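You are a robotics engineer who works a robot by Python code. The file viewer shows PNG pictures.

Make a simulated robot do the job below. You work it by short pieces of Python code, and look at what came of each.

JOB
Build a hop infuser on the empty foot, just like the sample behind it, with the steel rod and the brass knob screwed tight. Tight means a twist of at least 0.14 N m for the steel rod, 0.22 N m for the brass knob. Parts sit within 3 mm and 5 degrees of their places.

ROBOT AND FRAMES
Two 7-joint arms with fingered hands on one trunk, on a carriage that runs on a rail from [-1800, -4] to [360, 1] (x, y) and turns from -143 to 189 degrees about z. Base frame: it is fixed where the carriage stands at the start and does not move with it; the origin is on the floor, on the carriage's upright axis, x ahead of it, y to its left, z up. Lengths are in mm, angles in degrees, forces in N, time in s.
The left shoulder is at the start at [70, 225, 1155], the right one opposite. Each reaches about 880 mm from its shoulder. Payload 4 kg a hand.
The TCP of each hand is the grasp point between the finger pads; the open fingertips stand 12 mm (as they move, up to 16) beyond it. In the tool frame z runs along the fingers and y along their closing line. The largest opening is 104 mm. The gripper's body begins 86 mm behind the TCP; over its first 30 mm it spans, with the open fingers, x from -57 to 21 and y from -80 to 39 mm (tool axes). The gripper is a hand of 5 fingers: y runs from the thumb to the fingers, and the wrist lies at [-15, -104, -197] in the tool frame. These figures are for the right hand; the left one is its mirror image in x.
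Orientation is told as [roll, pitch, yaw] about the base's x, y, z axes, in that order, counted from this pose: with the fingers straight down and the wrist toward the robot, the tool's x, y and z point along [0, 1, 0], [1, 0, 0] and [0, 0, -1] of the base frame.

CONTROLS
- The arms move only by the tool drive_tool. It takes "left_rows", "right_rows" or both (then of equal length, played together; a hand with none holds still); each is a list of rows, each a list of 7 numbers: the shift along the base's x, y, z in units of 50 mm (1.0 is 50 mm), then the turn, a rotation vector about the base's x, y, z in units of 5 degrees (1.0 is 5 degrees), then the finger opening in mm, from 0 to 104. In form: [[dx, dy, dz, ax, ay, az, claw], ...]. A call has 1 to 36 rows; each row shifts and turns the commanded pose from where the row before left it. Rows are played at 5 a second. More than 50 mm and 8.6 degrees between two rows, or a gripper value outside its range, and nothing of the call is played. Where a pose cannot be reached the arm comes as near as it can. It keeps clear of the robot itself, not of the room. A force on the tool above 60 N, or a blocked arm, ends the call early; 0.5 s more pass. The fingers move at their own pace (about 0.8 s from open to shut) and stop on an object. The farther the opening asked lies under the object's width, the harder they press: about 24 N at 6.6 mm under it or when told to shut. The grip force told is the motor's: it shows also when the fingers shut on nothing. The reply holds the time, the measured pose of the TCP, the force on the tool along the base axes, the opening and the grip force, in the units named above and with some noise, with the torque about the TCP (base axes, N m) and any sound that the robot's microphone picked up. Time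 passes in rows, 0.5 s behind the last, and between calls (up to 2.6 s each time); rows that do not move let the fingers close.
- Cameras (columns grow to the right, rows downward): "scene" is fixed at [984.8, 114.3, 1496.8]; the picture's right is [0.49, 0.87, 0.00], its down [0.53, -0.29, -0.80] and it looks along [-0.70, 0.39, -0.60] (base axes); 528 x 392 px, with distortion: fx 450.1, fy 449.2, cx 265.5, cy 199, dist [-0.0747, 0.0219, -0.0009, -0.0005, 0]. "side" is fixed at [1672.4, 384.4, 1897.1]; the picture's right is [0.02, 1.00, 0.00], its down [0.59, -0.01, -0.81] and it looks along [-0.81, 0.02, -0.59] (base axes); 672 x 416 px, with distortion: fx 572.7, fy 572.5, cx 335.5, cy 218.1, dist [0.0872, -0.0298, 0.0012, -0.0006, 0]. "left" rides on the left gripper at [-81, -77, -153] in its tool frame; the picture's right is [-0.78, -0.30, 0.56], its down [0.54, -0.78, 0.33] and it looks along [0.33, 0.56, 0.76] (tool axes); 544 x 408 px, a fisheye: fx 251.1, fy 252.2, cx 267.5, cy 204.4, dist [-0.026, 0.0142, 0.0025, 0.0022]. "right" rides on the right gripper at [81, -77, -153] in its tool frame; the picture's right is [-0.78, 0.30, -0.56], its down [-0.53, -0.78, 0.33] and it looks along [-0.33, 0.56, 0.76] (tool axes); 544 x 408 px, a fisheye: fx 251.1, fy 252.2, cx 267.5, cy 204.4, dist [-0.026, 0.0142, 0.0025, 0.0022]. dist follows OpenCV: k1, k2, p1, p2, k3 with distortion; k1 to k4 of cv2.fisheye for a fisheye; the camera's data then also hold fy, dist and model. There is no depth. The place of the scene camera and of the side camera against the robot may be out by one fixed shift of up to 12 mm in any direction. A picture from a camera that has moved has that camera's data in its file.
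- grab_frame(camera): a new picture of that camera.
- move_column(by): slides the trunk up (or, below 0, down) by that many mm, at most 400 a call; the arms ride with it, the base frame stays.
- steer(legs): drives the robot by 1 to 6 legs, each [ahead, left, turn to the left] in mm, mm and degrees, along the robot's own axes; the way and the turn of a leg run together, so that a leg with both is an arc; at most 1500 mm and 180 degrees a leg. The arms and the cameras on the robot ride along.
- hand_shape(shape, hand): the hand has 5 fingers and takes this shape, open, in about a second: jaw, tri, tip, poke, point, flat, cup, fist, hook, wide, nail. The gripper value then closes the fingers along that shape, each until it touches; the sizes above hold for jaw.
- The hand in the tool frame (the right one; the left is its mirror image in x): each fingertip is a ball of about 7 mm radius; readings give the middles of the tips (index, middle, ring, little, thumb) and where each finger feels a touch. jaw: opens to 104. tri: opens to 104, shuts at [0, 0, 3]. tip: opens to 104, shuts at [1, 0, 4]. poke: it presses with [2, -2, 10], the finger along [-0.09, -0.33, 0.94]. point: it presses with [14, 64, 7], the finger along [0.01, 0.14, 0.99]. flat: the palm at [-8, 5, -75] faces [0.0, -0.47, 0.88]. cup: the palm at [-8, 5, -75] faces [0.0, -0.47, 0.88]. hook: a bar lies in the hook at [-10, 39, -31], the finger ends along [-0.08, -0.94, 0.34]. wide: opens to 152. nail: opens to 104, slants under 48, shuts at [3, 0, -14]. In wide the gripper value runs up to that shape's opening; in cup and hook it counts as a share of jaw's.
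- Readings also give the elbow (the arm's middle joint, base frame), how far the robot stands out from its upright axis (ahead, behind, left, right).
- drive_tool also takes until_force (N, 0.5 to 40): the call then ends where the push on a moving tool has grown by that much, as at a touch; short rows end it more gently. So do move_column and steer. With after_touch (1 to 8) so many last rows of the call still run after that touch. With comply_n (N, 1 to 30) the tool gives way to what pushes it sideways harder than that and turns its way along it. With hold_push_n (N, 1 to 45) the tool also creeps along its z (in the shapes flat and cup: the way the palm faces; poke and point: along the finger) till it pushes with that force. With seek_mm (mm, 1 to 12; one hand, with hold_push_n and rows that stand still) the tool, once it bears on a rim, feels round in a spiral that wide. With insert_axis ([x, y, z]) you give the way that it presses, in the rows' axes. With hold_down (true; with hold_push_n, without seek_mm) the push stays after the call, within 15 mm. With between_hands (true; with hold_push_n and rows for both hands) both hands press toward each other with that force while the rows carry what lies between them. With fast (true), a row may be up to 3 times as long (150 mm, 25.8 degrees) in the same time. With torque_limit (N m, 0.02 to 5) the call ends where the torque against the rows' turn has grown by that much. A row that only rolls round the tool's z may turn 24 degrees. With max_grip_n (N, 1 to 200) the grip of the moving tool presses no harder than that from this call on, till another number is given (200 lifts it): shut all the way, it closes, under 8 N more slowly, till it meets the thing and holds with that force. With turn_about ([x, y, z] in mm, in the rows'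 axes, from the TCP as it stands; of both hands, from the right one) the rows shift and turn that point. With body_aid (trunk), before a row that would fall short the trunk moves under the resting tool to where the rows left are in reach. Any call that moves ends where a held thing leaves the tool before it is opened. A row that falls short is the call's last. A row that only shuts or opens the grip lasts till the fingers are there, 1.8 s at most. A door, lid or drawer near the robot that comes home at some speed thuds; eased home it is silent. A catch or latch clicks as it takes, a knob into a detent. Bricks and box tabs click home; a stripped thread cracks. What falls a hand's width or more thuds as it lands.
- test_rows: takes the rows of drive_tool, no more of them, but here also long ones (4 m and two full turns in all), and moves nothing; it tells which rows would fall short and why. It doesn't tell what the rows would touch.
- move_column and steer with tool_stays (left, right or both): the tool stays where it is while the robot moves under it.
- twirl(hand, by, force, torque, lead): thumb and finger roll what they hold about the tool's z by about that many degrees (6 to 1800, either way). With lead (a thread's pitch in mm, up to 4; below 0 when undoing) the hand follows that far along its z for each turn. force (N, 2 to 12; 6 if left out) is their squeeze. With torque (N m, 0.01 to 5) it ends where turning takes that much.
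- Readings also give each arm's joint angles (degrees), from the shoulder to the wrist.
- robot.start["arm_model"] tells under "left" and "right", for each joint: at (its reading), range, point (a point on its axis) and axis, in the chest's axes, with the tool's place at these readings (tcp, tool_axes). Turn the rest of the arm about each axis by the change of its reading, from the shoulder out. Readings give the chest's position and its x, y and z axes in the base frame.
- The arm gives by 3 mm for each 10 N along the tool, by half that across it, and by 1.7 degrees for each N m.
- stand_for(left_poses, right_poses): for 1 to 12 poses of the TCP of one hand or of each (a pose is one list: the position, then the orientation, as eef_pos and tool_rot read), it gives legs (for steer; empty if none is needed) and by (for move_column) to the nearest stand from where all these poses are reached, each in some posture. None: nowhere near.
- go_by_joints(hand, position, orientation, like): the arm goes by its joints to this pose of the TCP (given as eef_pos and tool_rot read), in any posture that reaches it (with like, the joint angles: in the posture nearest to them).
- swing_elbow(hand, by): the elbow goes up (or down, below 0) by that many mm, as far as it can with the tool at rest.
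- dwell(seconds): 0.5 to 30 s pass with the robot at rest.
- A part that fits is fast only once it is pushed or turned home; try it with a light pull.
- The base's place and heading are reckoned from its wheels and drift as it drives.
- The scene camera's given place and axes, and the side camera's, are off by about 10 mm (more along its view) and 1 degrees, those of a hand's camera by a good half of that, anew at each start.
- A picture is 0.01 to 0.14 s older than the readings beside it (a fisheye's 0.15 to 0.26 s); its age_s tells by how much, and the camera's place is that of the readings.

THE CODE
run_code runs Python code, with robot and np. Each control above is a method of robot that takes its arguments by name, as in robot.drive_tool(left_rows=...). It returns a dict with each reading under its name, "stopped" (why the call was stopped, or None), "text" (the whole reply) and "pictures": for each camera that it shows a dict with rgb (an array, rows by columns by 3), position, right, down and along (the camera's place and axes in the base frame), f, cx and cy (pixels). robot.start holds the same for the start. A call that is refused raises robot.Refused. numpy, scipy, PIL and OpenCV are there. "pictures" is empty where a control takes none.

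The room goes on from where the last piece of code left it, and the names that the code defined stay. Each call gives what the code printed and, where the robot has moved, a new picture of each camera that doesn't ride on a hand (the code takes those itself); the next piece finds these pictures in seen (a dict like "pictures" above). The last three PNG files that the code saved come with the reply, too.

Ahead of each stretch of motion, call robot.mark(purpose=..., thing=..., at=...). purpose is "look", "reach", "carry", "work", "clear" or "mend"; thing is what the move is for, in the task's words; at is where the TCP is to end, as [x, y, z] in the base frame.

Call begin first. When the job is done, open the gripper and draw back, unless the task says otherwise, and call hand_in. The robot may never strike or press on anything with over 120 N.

Request:
begin()

```text
The code runs in /workdir/runs/start0.
time: 0.0
left_eef_pos: [332.0, 469.7, 1169.5]
left_tool_rot: [0.0, 0.0, 0.0]
left_contact_force: [0.1, -0.4, 1.1]
left_ft_torque: [0.01, 0.02, 0.0]
left_grip_width: 103.7
left_finger_force: 0.1
left_shape: jaw
left_fingertips: [[-6.3, 57.7, 2.7], [10.7, 59.6, 3.7], [27.8, 60.6, 0.2], [42.4, 57.1, -19.9], [0.1, -59.4, 2.6]]
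left_joint angles: [-8.8, 77.5, 66.5, 118.9, 92.0, -111.7, 18.7]
left_elbow: [68.8, 562.7, 1097.2]
right_eef_pos: [510.9, 94.4, 1144.3]
right_tool_rot: [0.1, 0.1, -0.1]
right_contact_force: [1.4, 0.4, -0.8]
right_ft_torque: [-0.01, 0.0, 0.0]
right_grip_width: 103.8
right_finger_force: 0.1
right_shape: jaw
right_fingertips: [[6.3, 57.8, 2.7], [-10.7, 59.1, 3.6], [-27.8, 59.4, 0.5], [-43.1, 56.9, -18.7], [0.3, -58.9, 2.5]]
right_joint angles: [106.4, 3.9, -75.6, 91.1, -110.8, 102.5, -97.7]
right_elbow: [392.5, -230.3, 1255.7]
trunk travel left (down, up): [-650.0, 290.0]
robot x, y, heading: [6.4, 2.1, 0.0]
stands out: [587.0, 2020.0, 625.0, 289.0]
chest position: [-0.0, -0.1, 1155.3]
chest axes: [[1.0, 0.0, 0.0], [0.0, 1.0, 0.0], [0.0, 0.0, 1.0]]
at 0 s; pictures: scene, side
```

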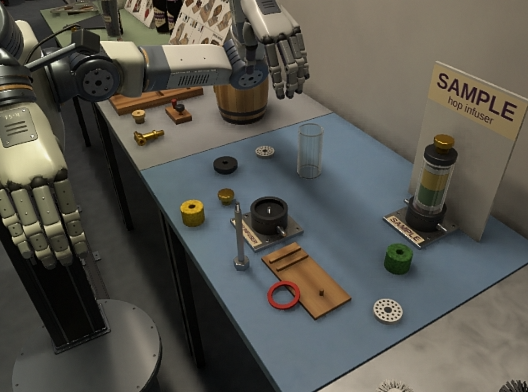

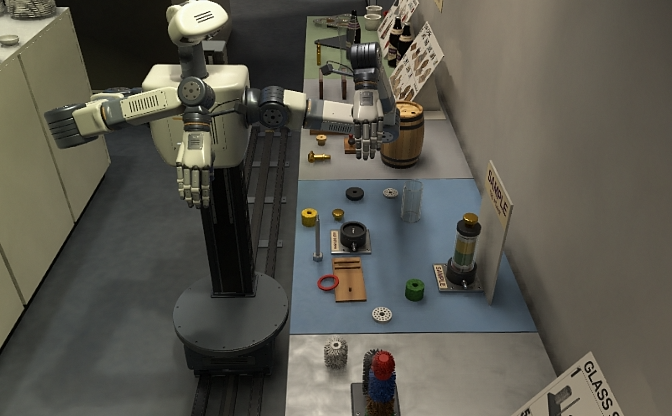

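```python
import cv2, json, os
from PIL import Image
print(robot.start.keys())
for k,v in robot.start.items():
    if k not in ('pictures','text'): print(k, v)
P={}
for c in ['scene','side','left','right']:
    r=robot.grab_frame(camera=c)
    p=r['pictures'][c]
    P[c]=p
    print(c,{k:v for k,v in p.items() if k!='rgb'})
def save(img,name,box=None,s=3):
    if box is not None:
        x0,y0,x1,y1=box
        img=img[y0:y1,x0:x1]
    img=cv2.resize(np.ascontiguousarray(img),None,fx=s,fy=s,interpolation=cv2.INTER_CUBIC)
    Image.fromarray(img).save(name)
save(P['scene']['rgb'],'a.png',(140,50,528,340),4)
save(P['left']['rgb'],'b.png',None,2)
save(P['right']['rgb'],'c.png',None,2)
```

```text
dict_keys(['stopped', 'text', 'time', 'left_eef_pos', 'left_tool_rot', 'left_contact_force', 'left_ft_torque', 'left_grip_width', 'left_finger_force', 'left_shape', 'left_fingertips', 'left_joint angles', 'left_elbow', 'right_eef_pos', 'right_tool_rot', 'right_contact_force', 'right_ft_torque', 'right_grip_width', 'right_finger_force', 'right_shape', 'right_fingertips', 'right_joint angles', 'right_elbow', 'trunk travel left (down, up)', 'robot x, y, heading', 'stands out', 'chest position', 'chest axes', 'pictures', 'arm_model'])
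stopped None
time 0.0
left_eef_pos [332.0, 469.7, 1169.5]
left_tool_rot [0.0, 0.0, 0.0]
left_contact_force [0.1, -0.4, 1.1]
left_ft_torque [0.01, 0.02, 0.0]
left_grip_width 103.7
left_finger_force 0.1
left_shape jaw
left_fingertips [[-6.3, 57.7, 2.7], [10.7, 59.6, 3.7], [27.8, 60.6, 0.2], [42.4, 57.1, -19.9], [0.1, -59.4, 2.6]]
left_joint angles [-8.8, 77.5, 66.5, 118.9, 92.0, -111.7, 18.7]
left_elbow [68.8, 562.7, 1097.2]
right_eef_pos [510.9, 94.4, 1144.3]
right_tool_rot [0.1, 0.1, -0.1]
right_contact_force [1.4, 0.4, -0.8]
right_ft_torque [-0.01, 0.0, 0.0]
right_grip_width 103.8
right_finger_force 0.1
right_shape jaw
right_fingertips [[6.3, 57.8, 2.7], [-10.7, 59.1, 3.6], [-27.8, 59.4, 0.5], [-43.1, 56.9, -18.7], [0.3, -58.9, 2.5]]
right_joint angles [106.4, 3.9, -75.6, 91.1, -110.8, 102.5, -97.7]
right_elbow [392.5, -230.3, 1255.7]
trunk travel left (down, up) [-650.0, 290.0]
robot x, y, heading [6.4, 2.1, 0.0]
stands out [587.0, 2020.0, 625.0, 289.0]
chest position [-0.0, -0.1, 1155.3]
chest axes [[1.0, 0.0, 0.0], [0.0, 1.0, 0.0], [0.0, 0.0, 1.0]]
arm_model {'left': {'at': [-8.79, 77.5, 66.52, 118.91, 91.98, -111.67, 18.7], 'range': [[-66.0, 170.0], [-23.0, 147.0], [-147.0, 147.0], [2.0, 144.0], [-164.0, 164.0], [-115.0, 115.0], [-172.0, 172.0]], 'point': [[70.0, 155.0, 0.0], [70.0, 225.0, 0.0], [66.6, 324.6, -21.8], [69.3, 560.9, -56.3], [123.1, 549.4, 32.4], [227.6, 484.5, 211.9], [260.8, 484.5, 168.0]], 'axis': [[0.0, -1.0, 0.0], [0.9883, 0.0, -0.1528], [0.0331, -0.9763, 0.214], [0.8469, -0.0863, -0.5246], [-0.4805, 0.2982, -0.8247], [-0.2567, -0.947, -0.1929], [-0.6019, 0.0005, 0.7986]], 'slides': [False, False, False, False, False, False, False], 'tcp': [332.1, 469.4, 14.6], 'tool_axes': [[0.0007, 1.0, -0.0001], [1.0, -0.0007, 0.0001], [0.0001, -0.0001, -1.0]]},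 'right': {'at': [106.39, 3.9, -75.58, 91.12, -110.82, 102.51, -97.71], 'range': [[-66.0, 170.0], [-23.0, 147.0], [-147.0, 147.0], [2.0, 144.0], [-164.0, 164.0], [-115.0, 115.0], [-172.0, 172.0]], 'point': [[70.0, -155.0, 0.0], [70.0, -225.0, 0.0], [167.6, -231.9, 28.7], [395.3, -228.8, 100.9], [411.8, -130.7, 132.4], [406.2, 79.8, 187.2], [439.3, 79.8, 143.3]], 'axis': [[0.0, -1.0, 0.0], [0.2823, 0.0, -0.9593], [0.9571, -0.068, 0.2816], [-0.2896, -0.2484, 0.9243], [-0.0257, 0.9674, 0.2519], [-0.7914, 0.1343, -0.5964], [0.6018, 0.0001, -0.7986]], 'slides': [False, False, False, False, False, False, False], 'tcp': [510.6, 94.8, -10.0], 'tool_axes': [[0.0, 1.0, 0.0001], [1.0, 0.0, 0.0], [0.0, 0.0001, -1.0]]}}
scene {'position': array([ 984.8,  114.3, 1496.8]), 'right': array([0.4894, 0.8721, 0.    ]), 'down': array([ 0.5252, -0.2947, -0.7983]), 'along': array([-0.6962,  0.3907, -0.6022]), 'f': 450.1, 'cx': 265.5, 'cy': 199.0, 'fy': 449.2, 'dist': array([-0.0747,  0.0219, -0.0009, -0.0005,  0.    ]), 'model': 'radial', 'age_s': 0.121}
side {'position': array([1672.4,  384.4, 1897.1]), 'right': array([0.0223, 0.9998, 0.    ]), 'down': array([ 0.5883, -0.0131, -0.8086]), 'along': array([-0.8084,  0.018 , -0.5884]), 'f': 572.7, 'cx': 335.5, 'cy': 218.1, 'fy': 572.5, 'dist': array([ 0.0872, -0.0298,  0.0012, -0.0006,  0.    ]), 'model': 'radial', 'age_s': 0.125}
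left {'position': array([ 255.7,  388.9, 1323. ]), 'right': array([-0.2986, -0.7746, -0.5576]), 'down': array([-0.7753,  0.5376, -0.3316]), 'along': array([ 0.5566,  0.3332, -0.761 ]), 'f': 251.1, 'cx': 267.5, 'cy': 204.4, 'fy': 252.2, 'dist': array([-0.026 ,  0.0142,  0.0025,  0.0022]), 'model': 'fisheye', 'age_s': 0.235}
right {'position': array([ 433.6,  177.5, 1297.3]), 'right': array([ 0.2968, -0.7774,  0.5546]), 'down': array([-0.7768, -0.5343, -0.3333]), 'along': array([ 0.5555, -0.3319, -0.7625]), 'f': 251.1, 'cx': 267.5, 'cy': 204.4, 'fy': 252.2, 'dist': array([-0.026 ,  0.0142,  0.0025,  0.0022]), 'model': 'fisheye', 'age_s': 0.172}
at 0 s; pictures: a.png, b.png, c.png
```

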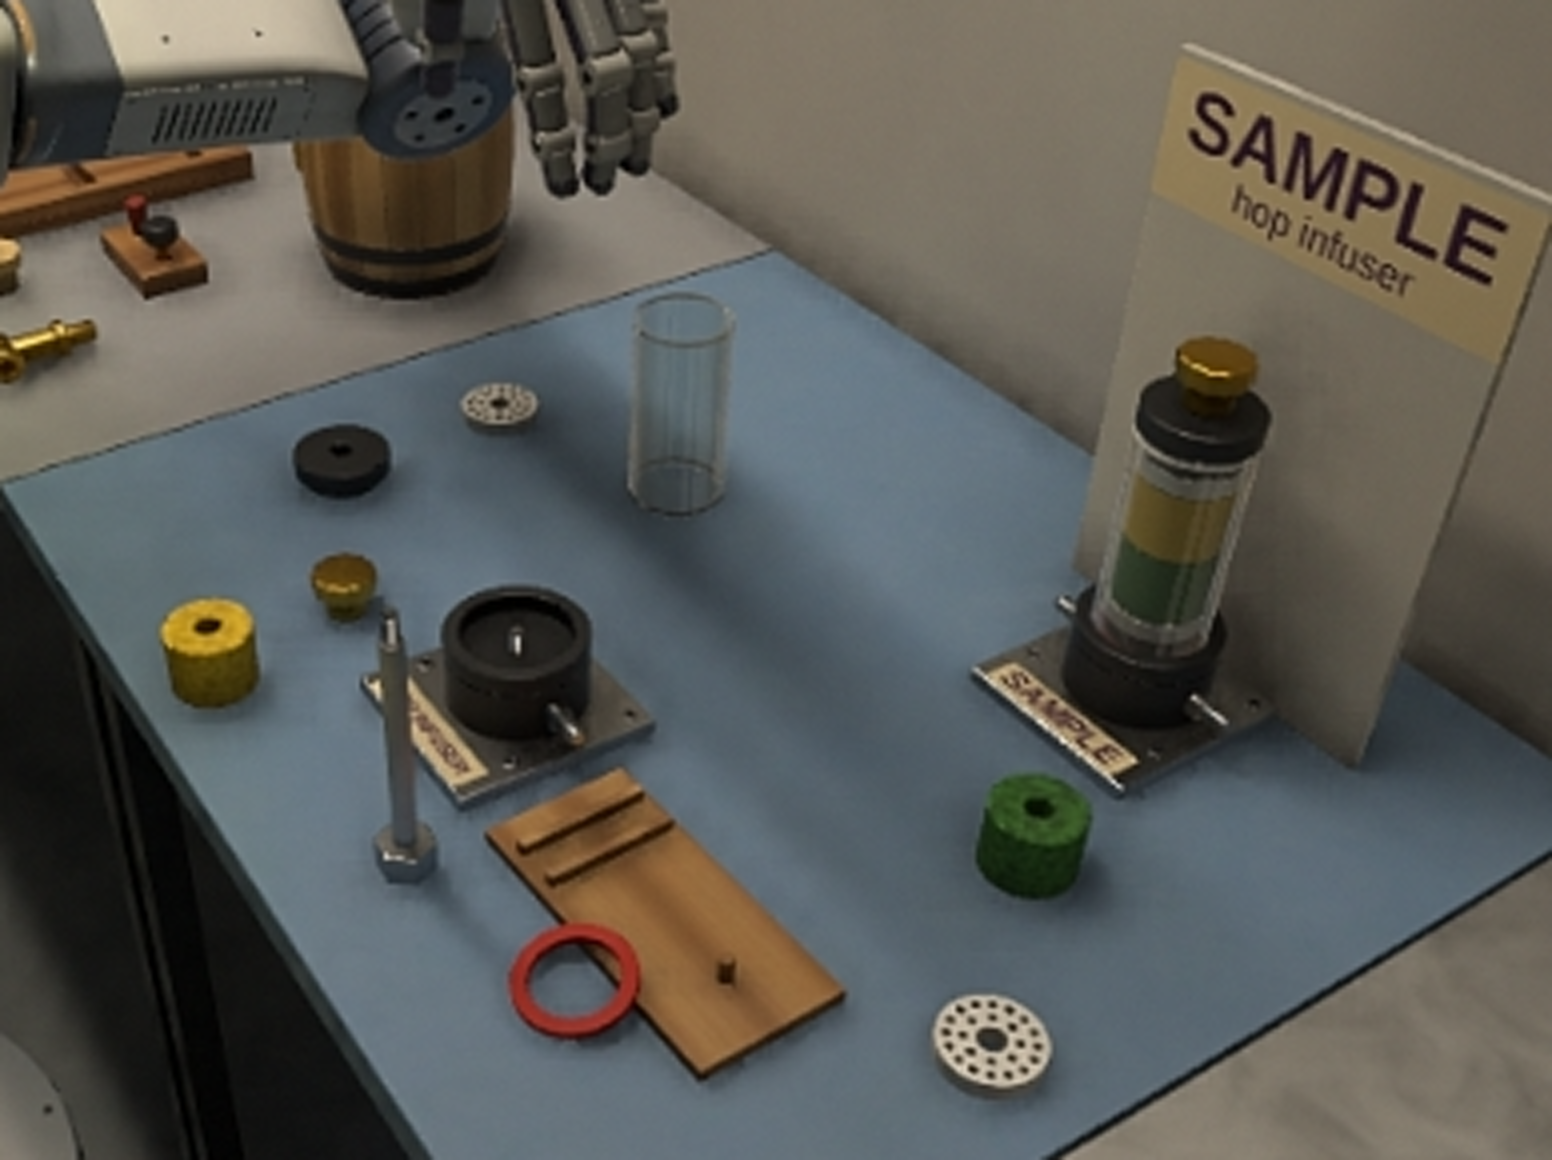

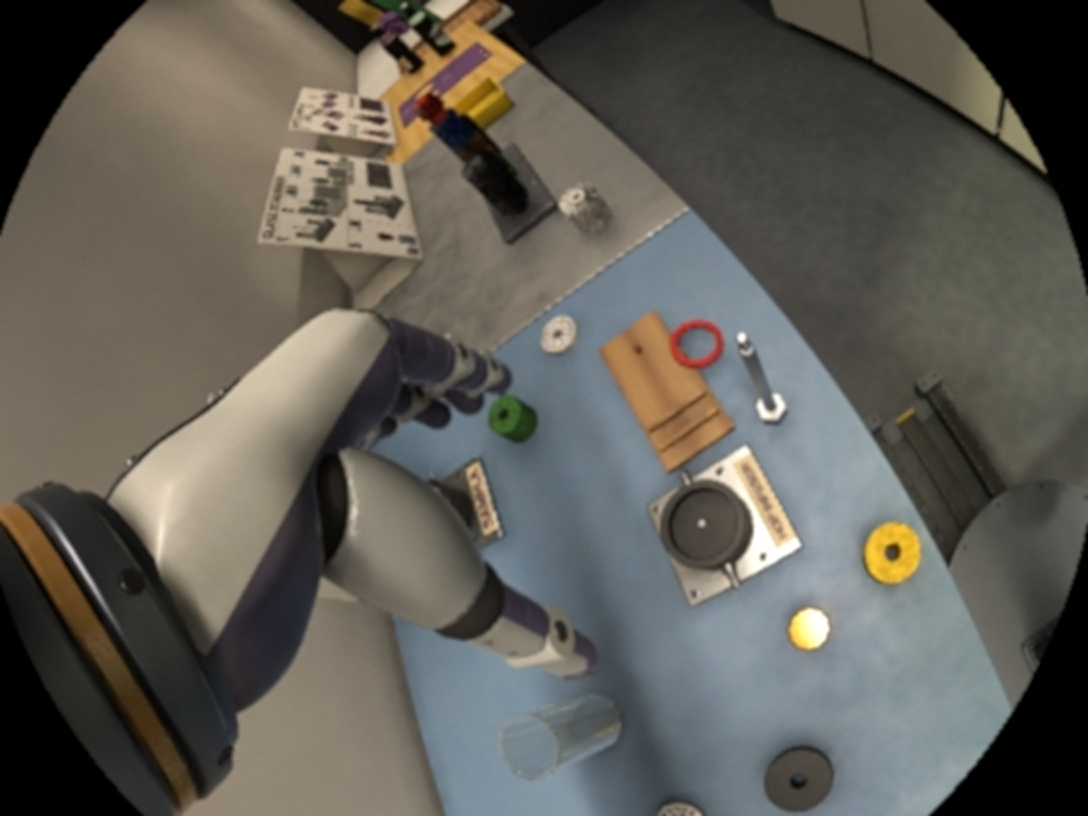

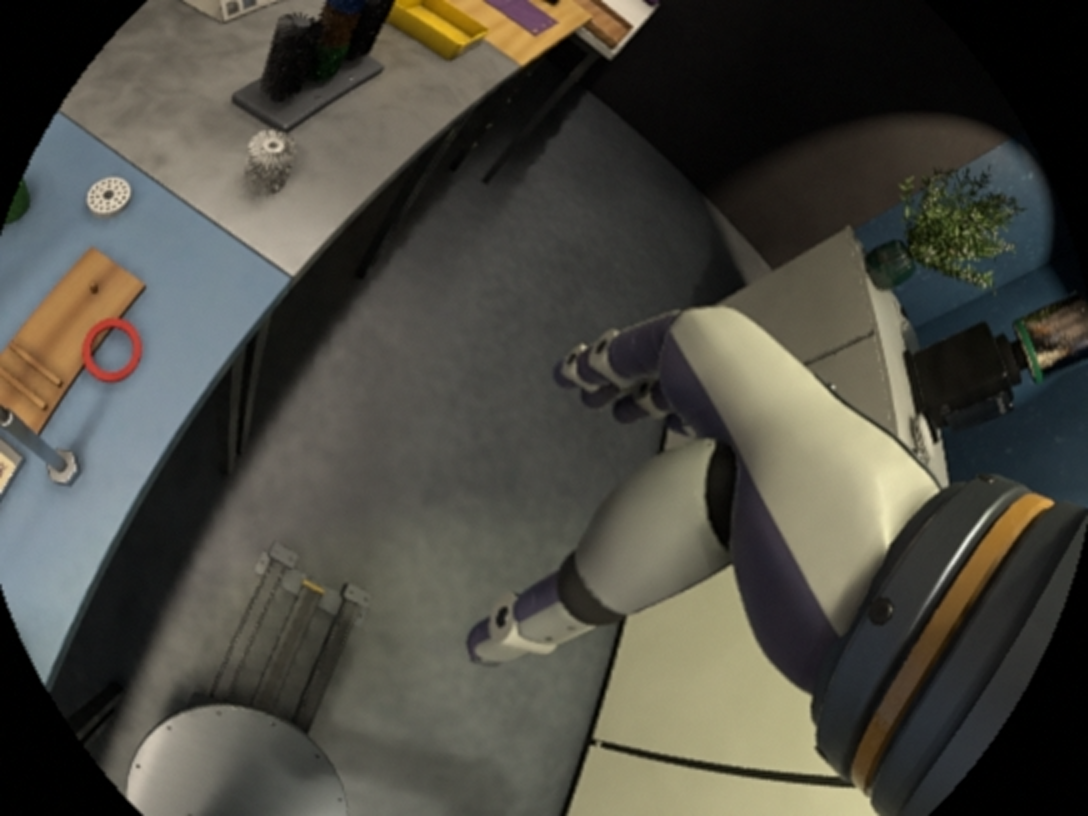

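```python
def grab(c,n=1):
    acc=None
    for i in range(n):
        p=robot.grab_frame(camera=c)['pictures'][c]
        a=p['rgb'].astype(np.float32)
        acc=a if acc is None else acc+a
    p=dict(p); p['rgb']=np.clip(acc/n+0.5,0,255).astype(np.uint8); p['f32']=acc/n
    return p
for c in ['scene','side','left','right']:
    P[c]=grab(c,10)
P0=dict(P)
def save(img,name,box=None,s=3,gamma=1.0,grid=0):
    x0=y0=0
    if box is not None:
        x0,y0,x1,y1=box
        img=img[y0:y1,x0:x1]
    img=img.astype(np.float32)
    if gamma!=1: img=255*(img/255)**gamma
    img=cv2.resize(np.ascontiguousarray(img),None,fx=s,fy=s,interpolation=cv2.INTER_CUBIC)
    img=np.clip(img,0,255).astype(np.uint8).copy()
    if grid:
        H,W=img.shape[:2]
        for x in range((x0//grid+1)*grid,x0+W//s,grid):
            X=int((x-x0+0.5)*s); cv2.line(img,(X,0),(X,8),(255,255,0),1); cv2.putText(img,str(x),(X-12,20),0,0.4,(255,255,0),1)
        for y in range((y0//grid+1)*grid,y0+H//s,grid):
            Y=int((y-y0+0.5)*s); cv2.line(img,(0,Y),(8,Y),(255,255,0),1); cv2.putText(img,str(y),(10,Y+4),0,0.4,(255,255,0),1)
    if name: Image.fromarray(img).save(name)
    return img
save(P['scene']['f32'],'a.png',(375,120,475,255),9,0.7,10)
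save(P['side']['f32'],'b.png',(420,200,510,305),11,0.7,10)
save(P['side']['f32'],'c.png',(290,170,440,330),8,0.7,10)
```

```text
at 0 s; pictures: a.png, b.png, c.png
```

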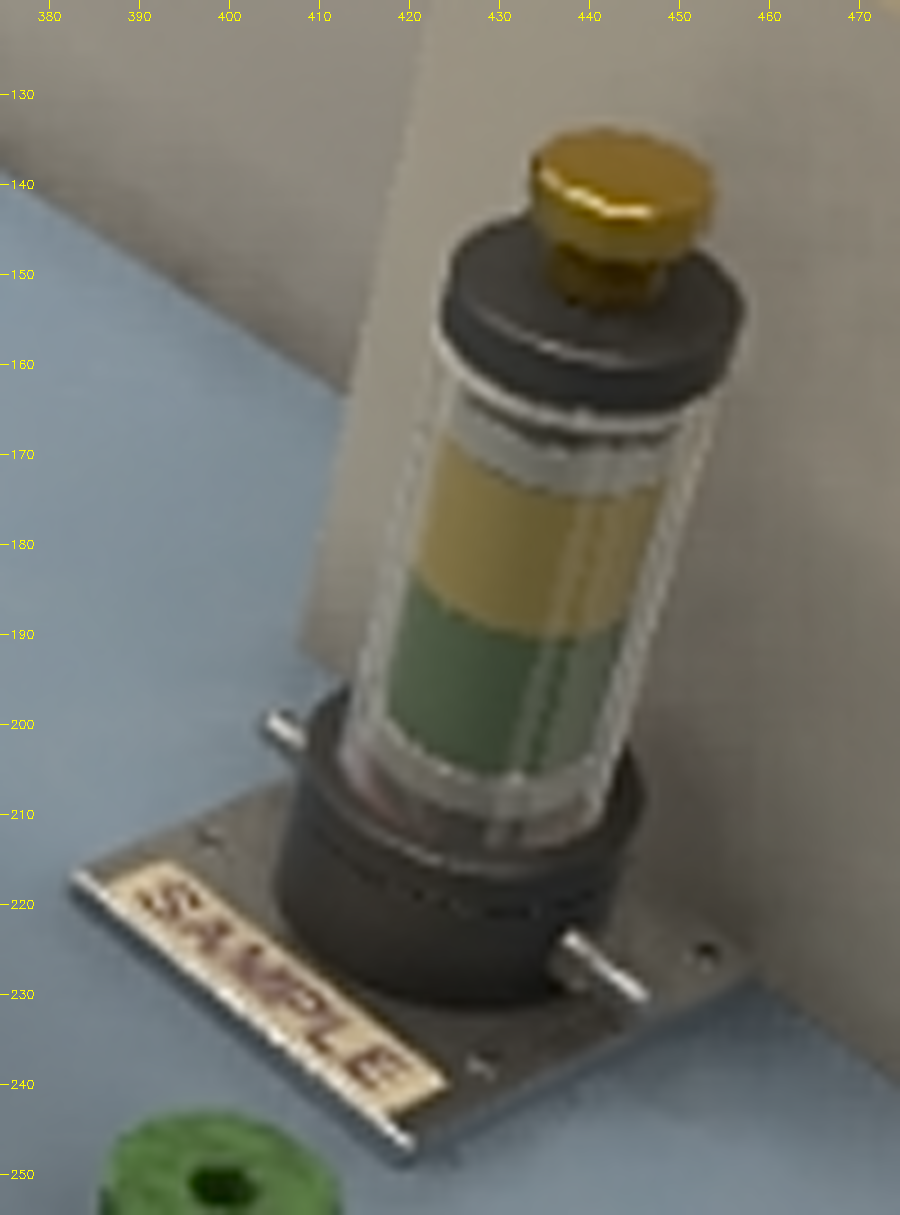

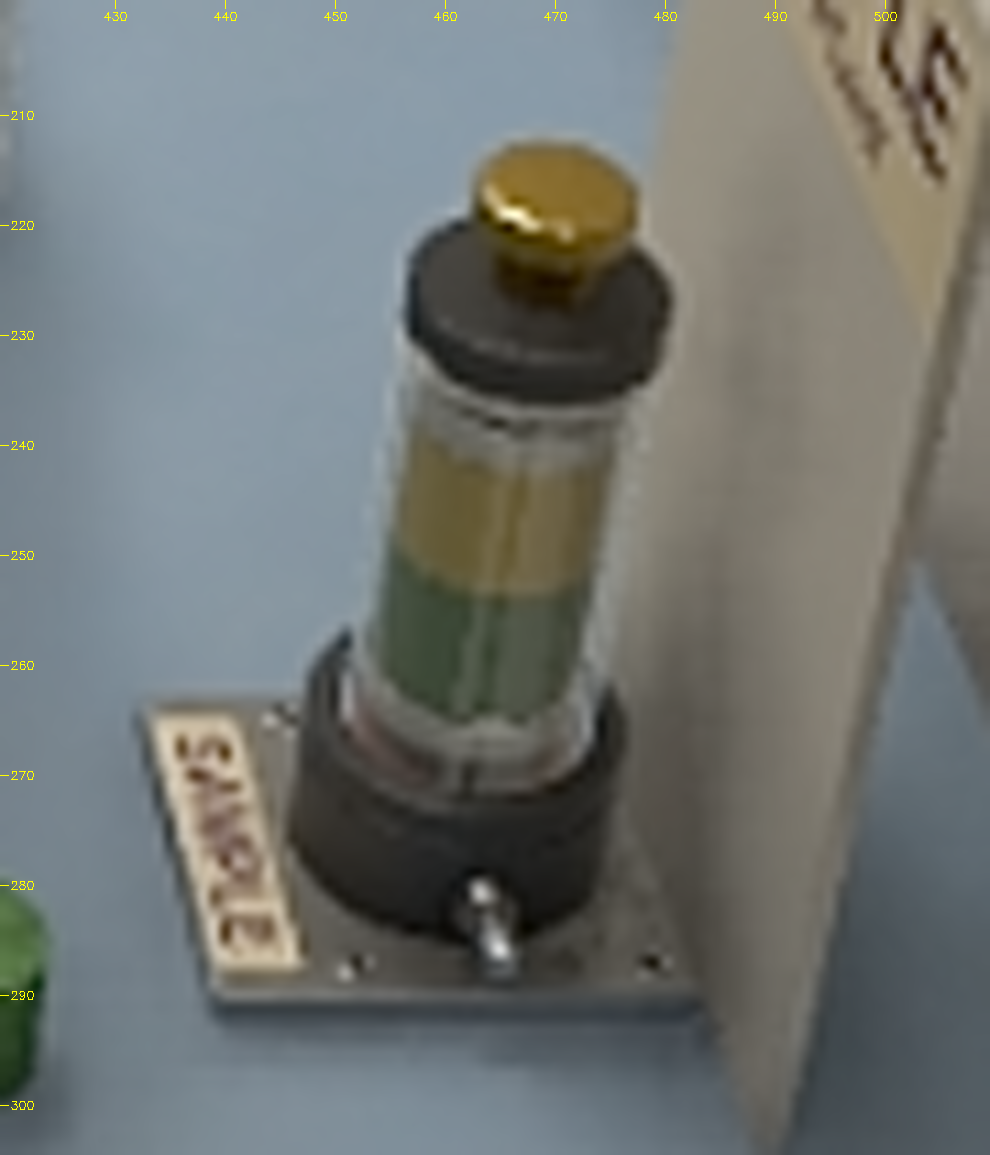

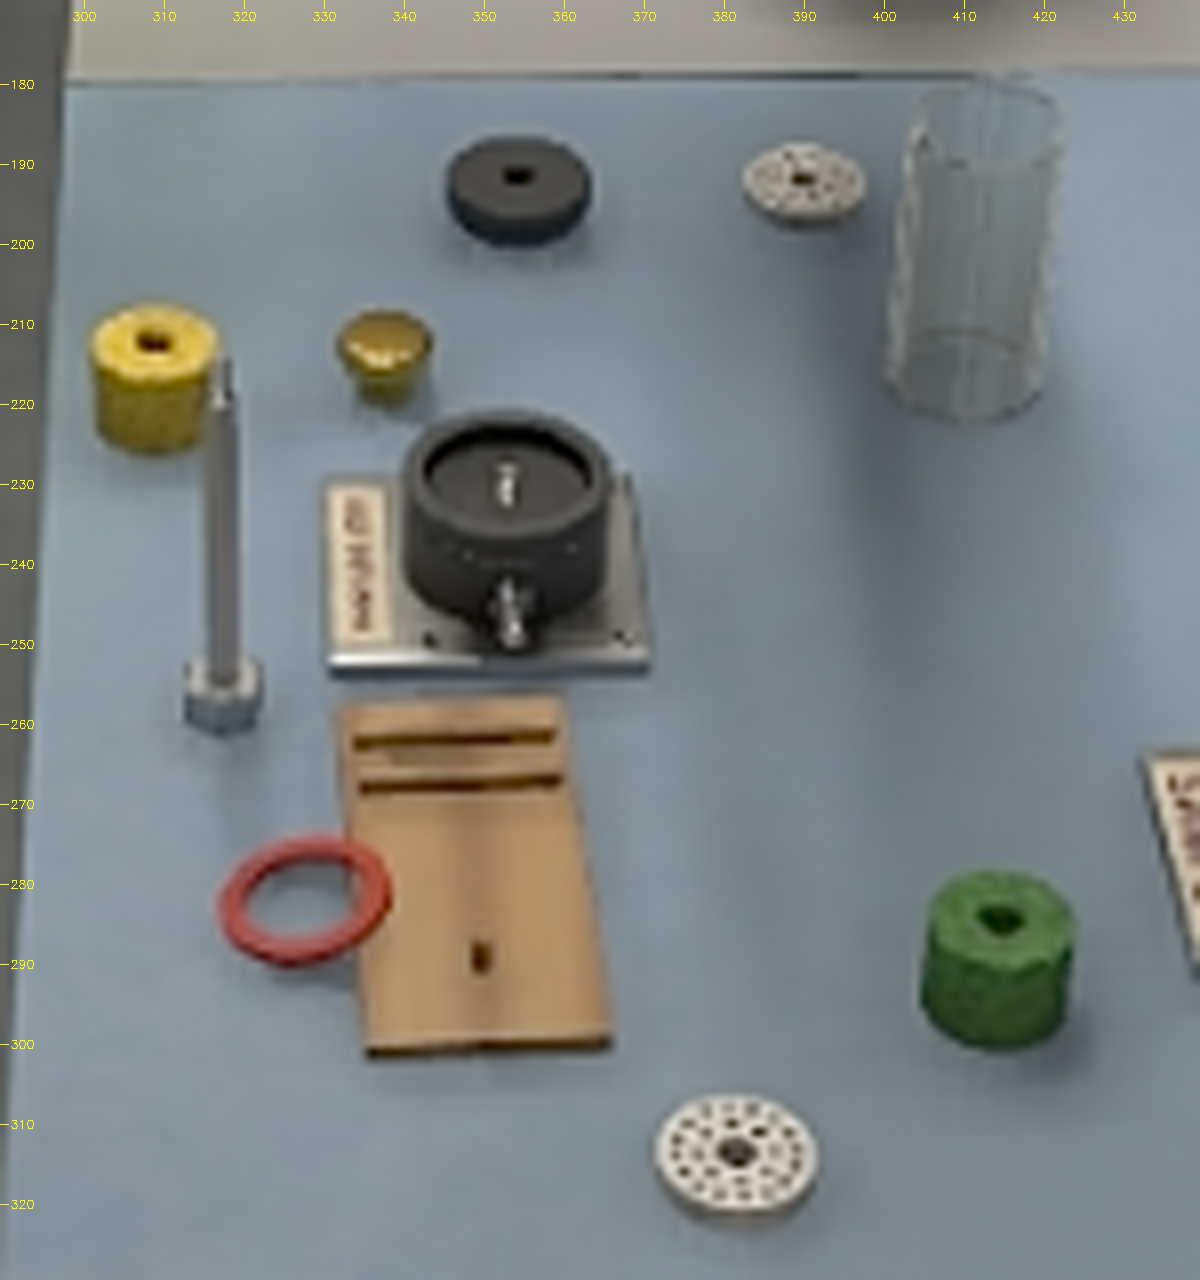

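```python
save(P['scene']['f32'],'a.png',(170,180,320,320),8,0.7,10)
save(P['left']['f32'],'b.png',(290,140,480,340),6,0.8,10)
save(P['right']['f32'],'c.png',(0,70,110,260),6,0.8,10)
```

```text
at 0 s; pictures: a.png, b.png, c.png
```

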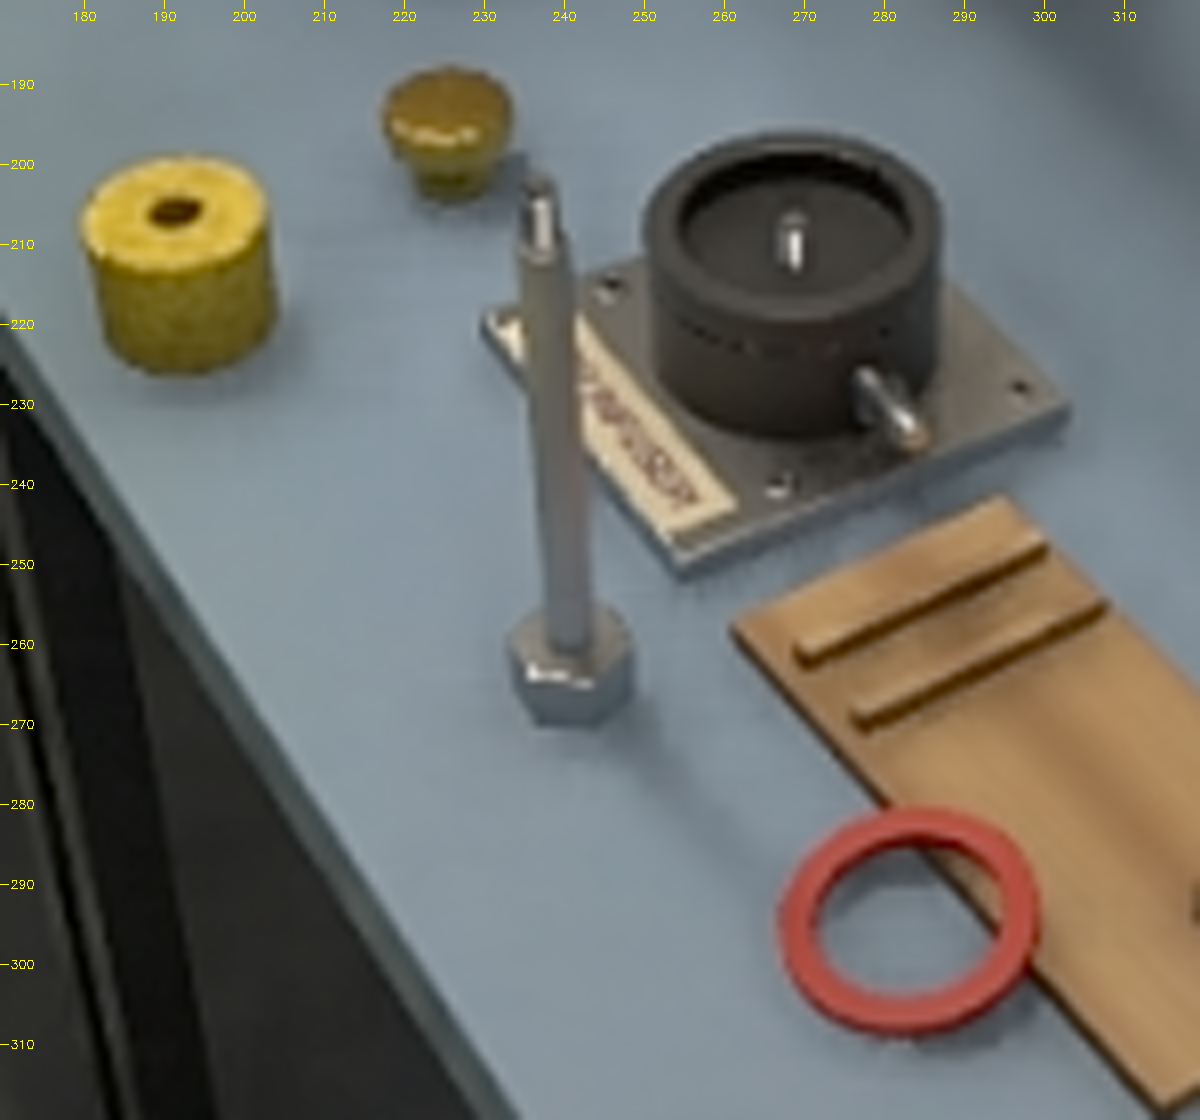

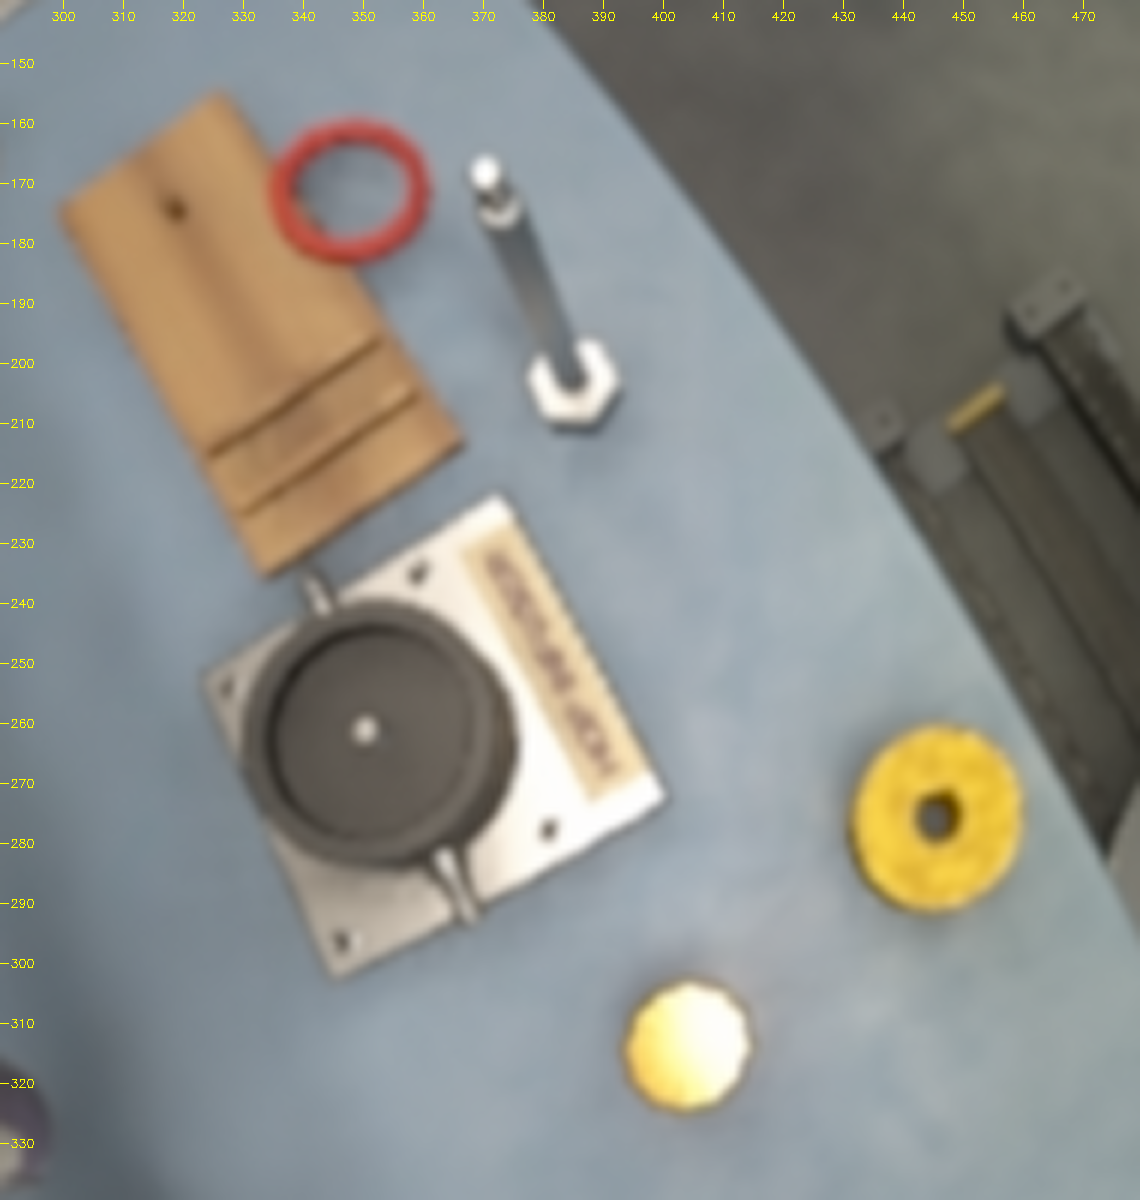

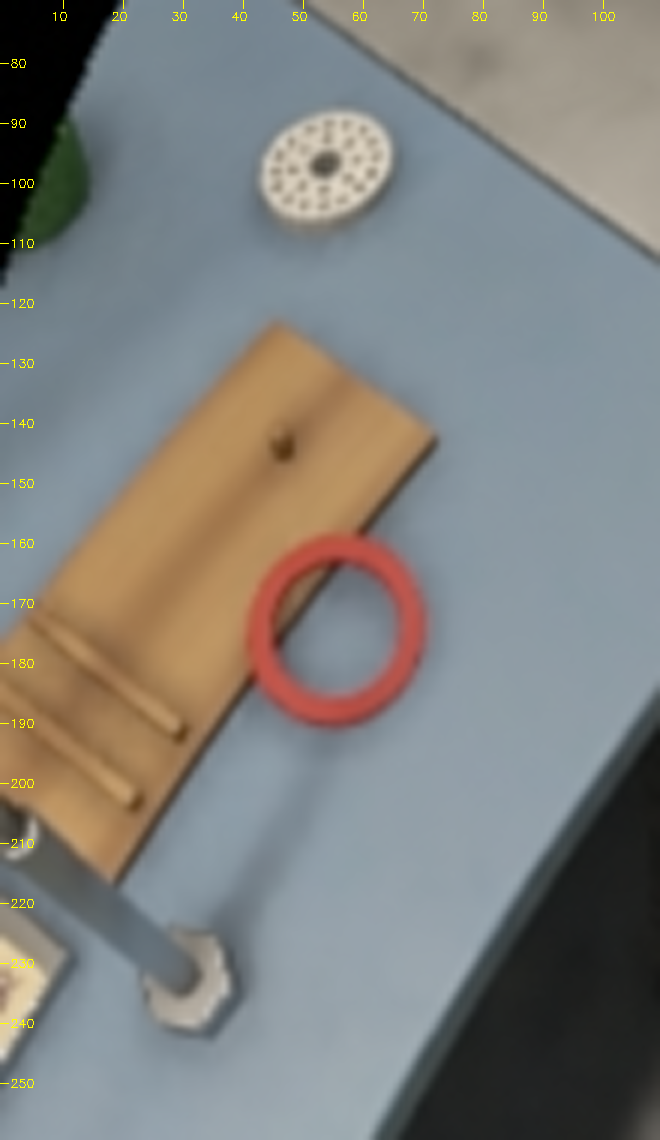

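```python
save(P['scene']['f32'],'a.png',(200,110,340,190),9,0.7,10)
save(P['scene']['f32'],'b.png',(290,230,430,335),9,0.7,10)
i1=save(P['left']['f32'],None,(235,140,345,240),6,0.8,10)
i2=save(P['left']['f32'],None,(240,330,430,408),6,0.8,10)
im=np.zeros((600+468,1140,3),np.uint8); im[:600,:660]=i1; im[600:]=i2
Image.fromarray(im).save('c.png')
```

```text
at 0 s; pictures: a.png, b.png, c.png
```

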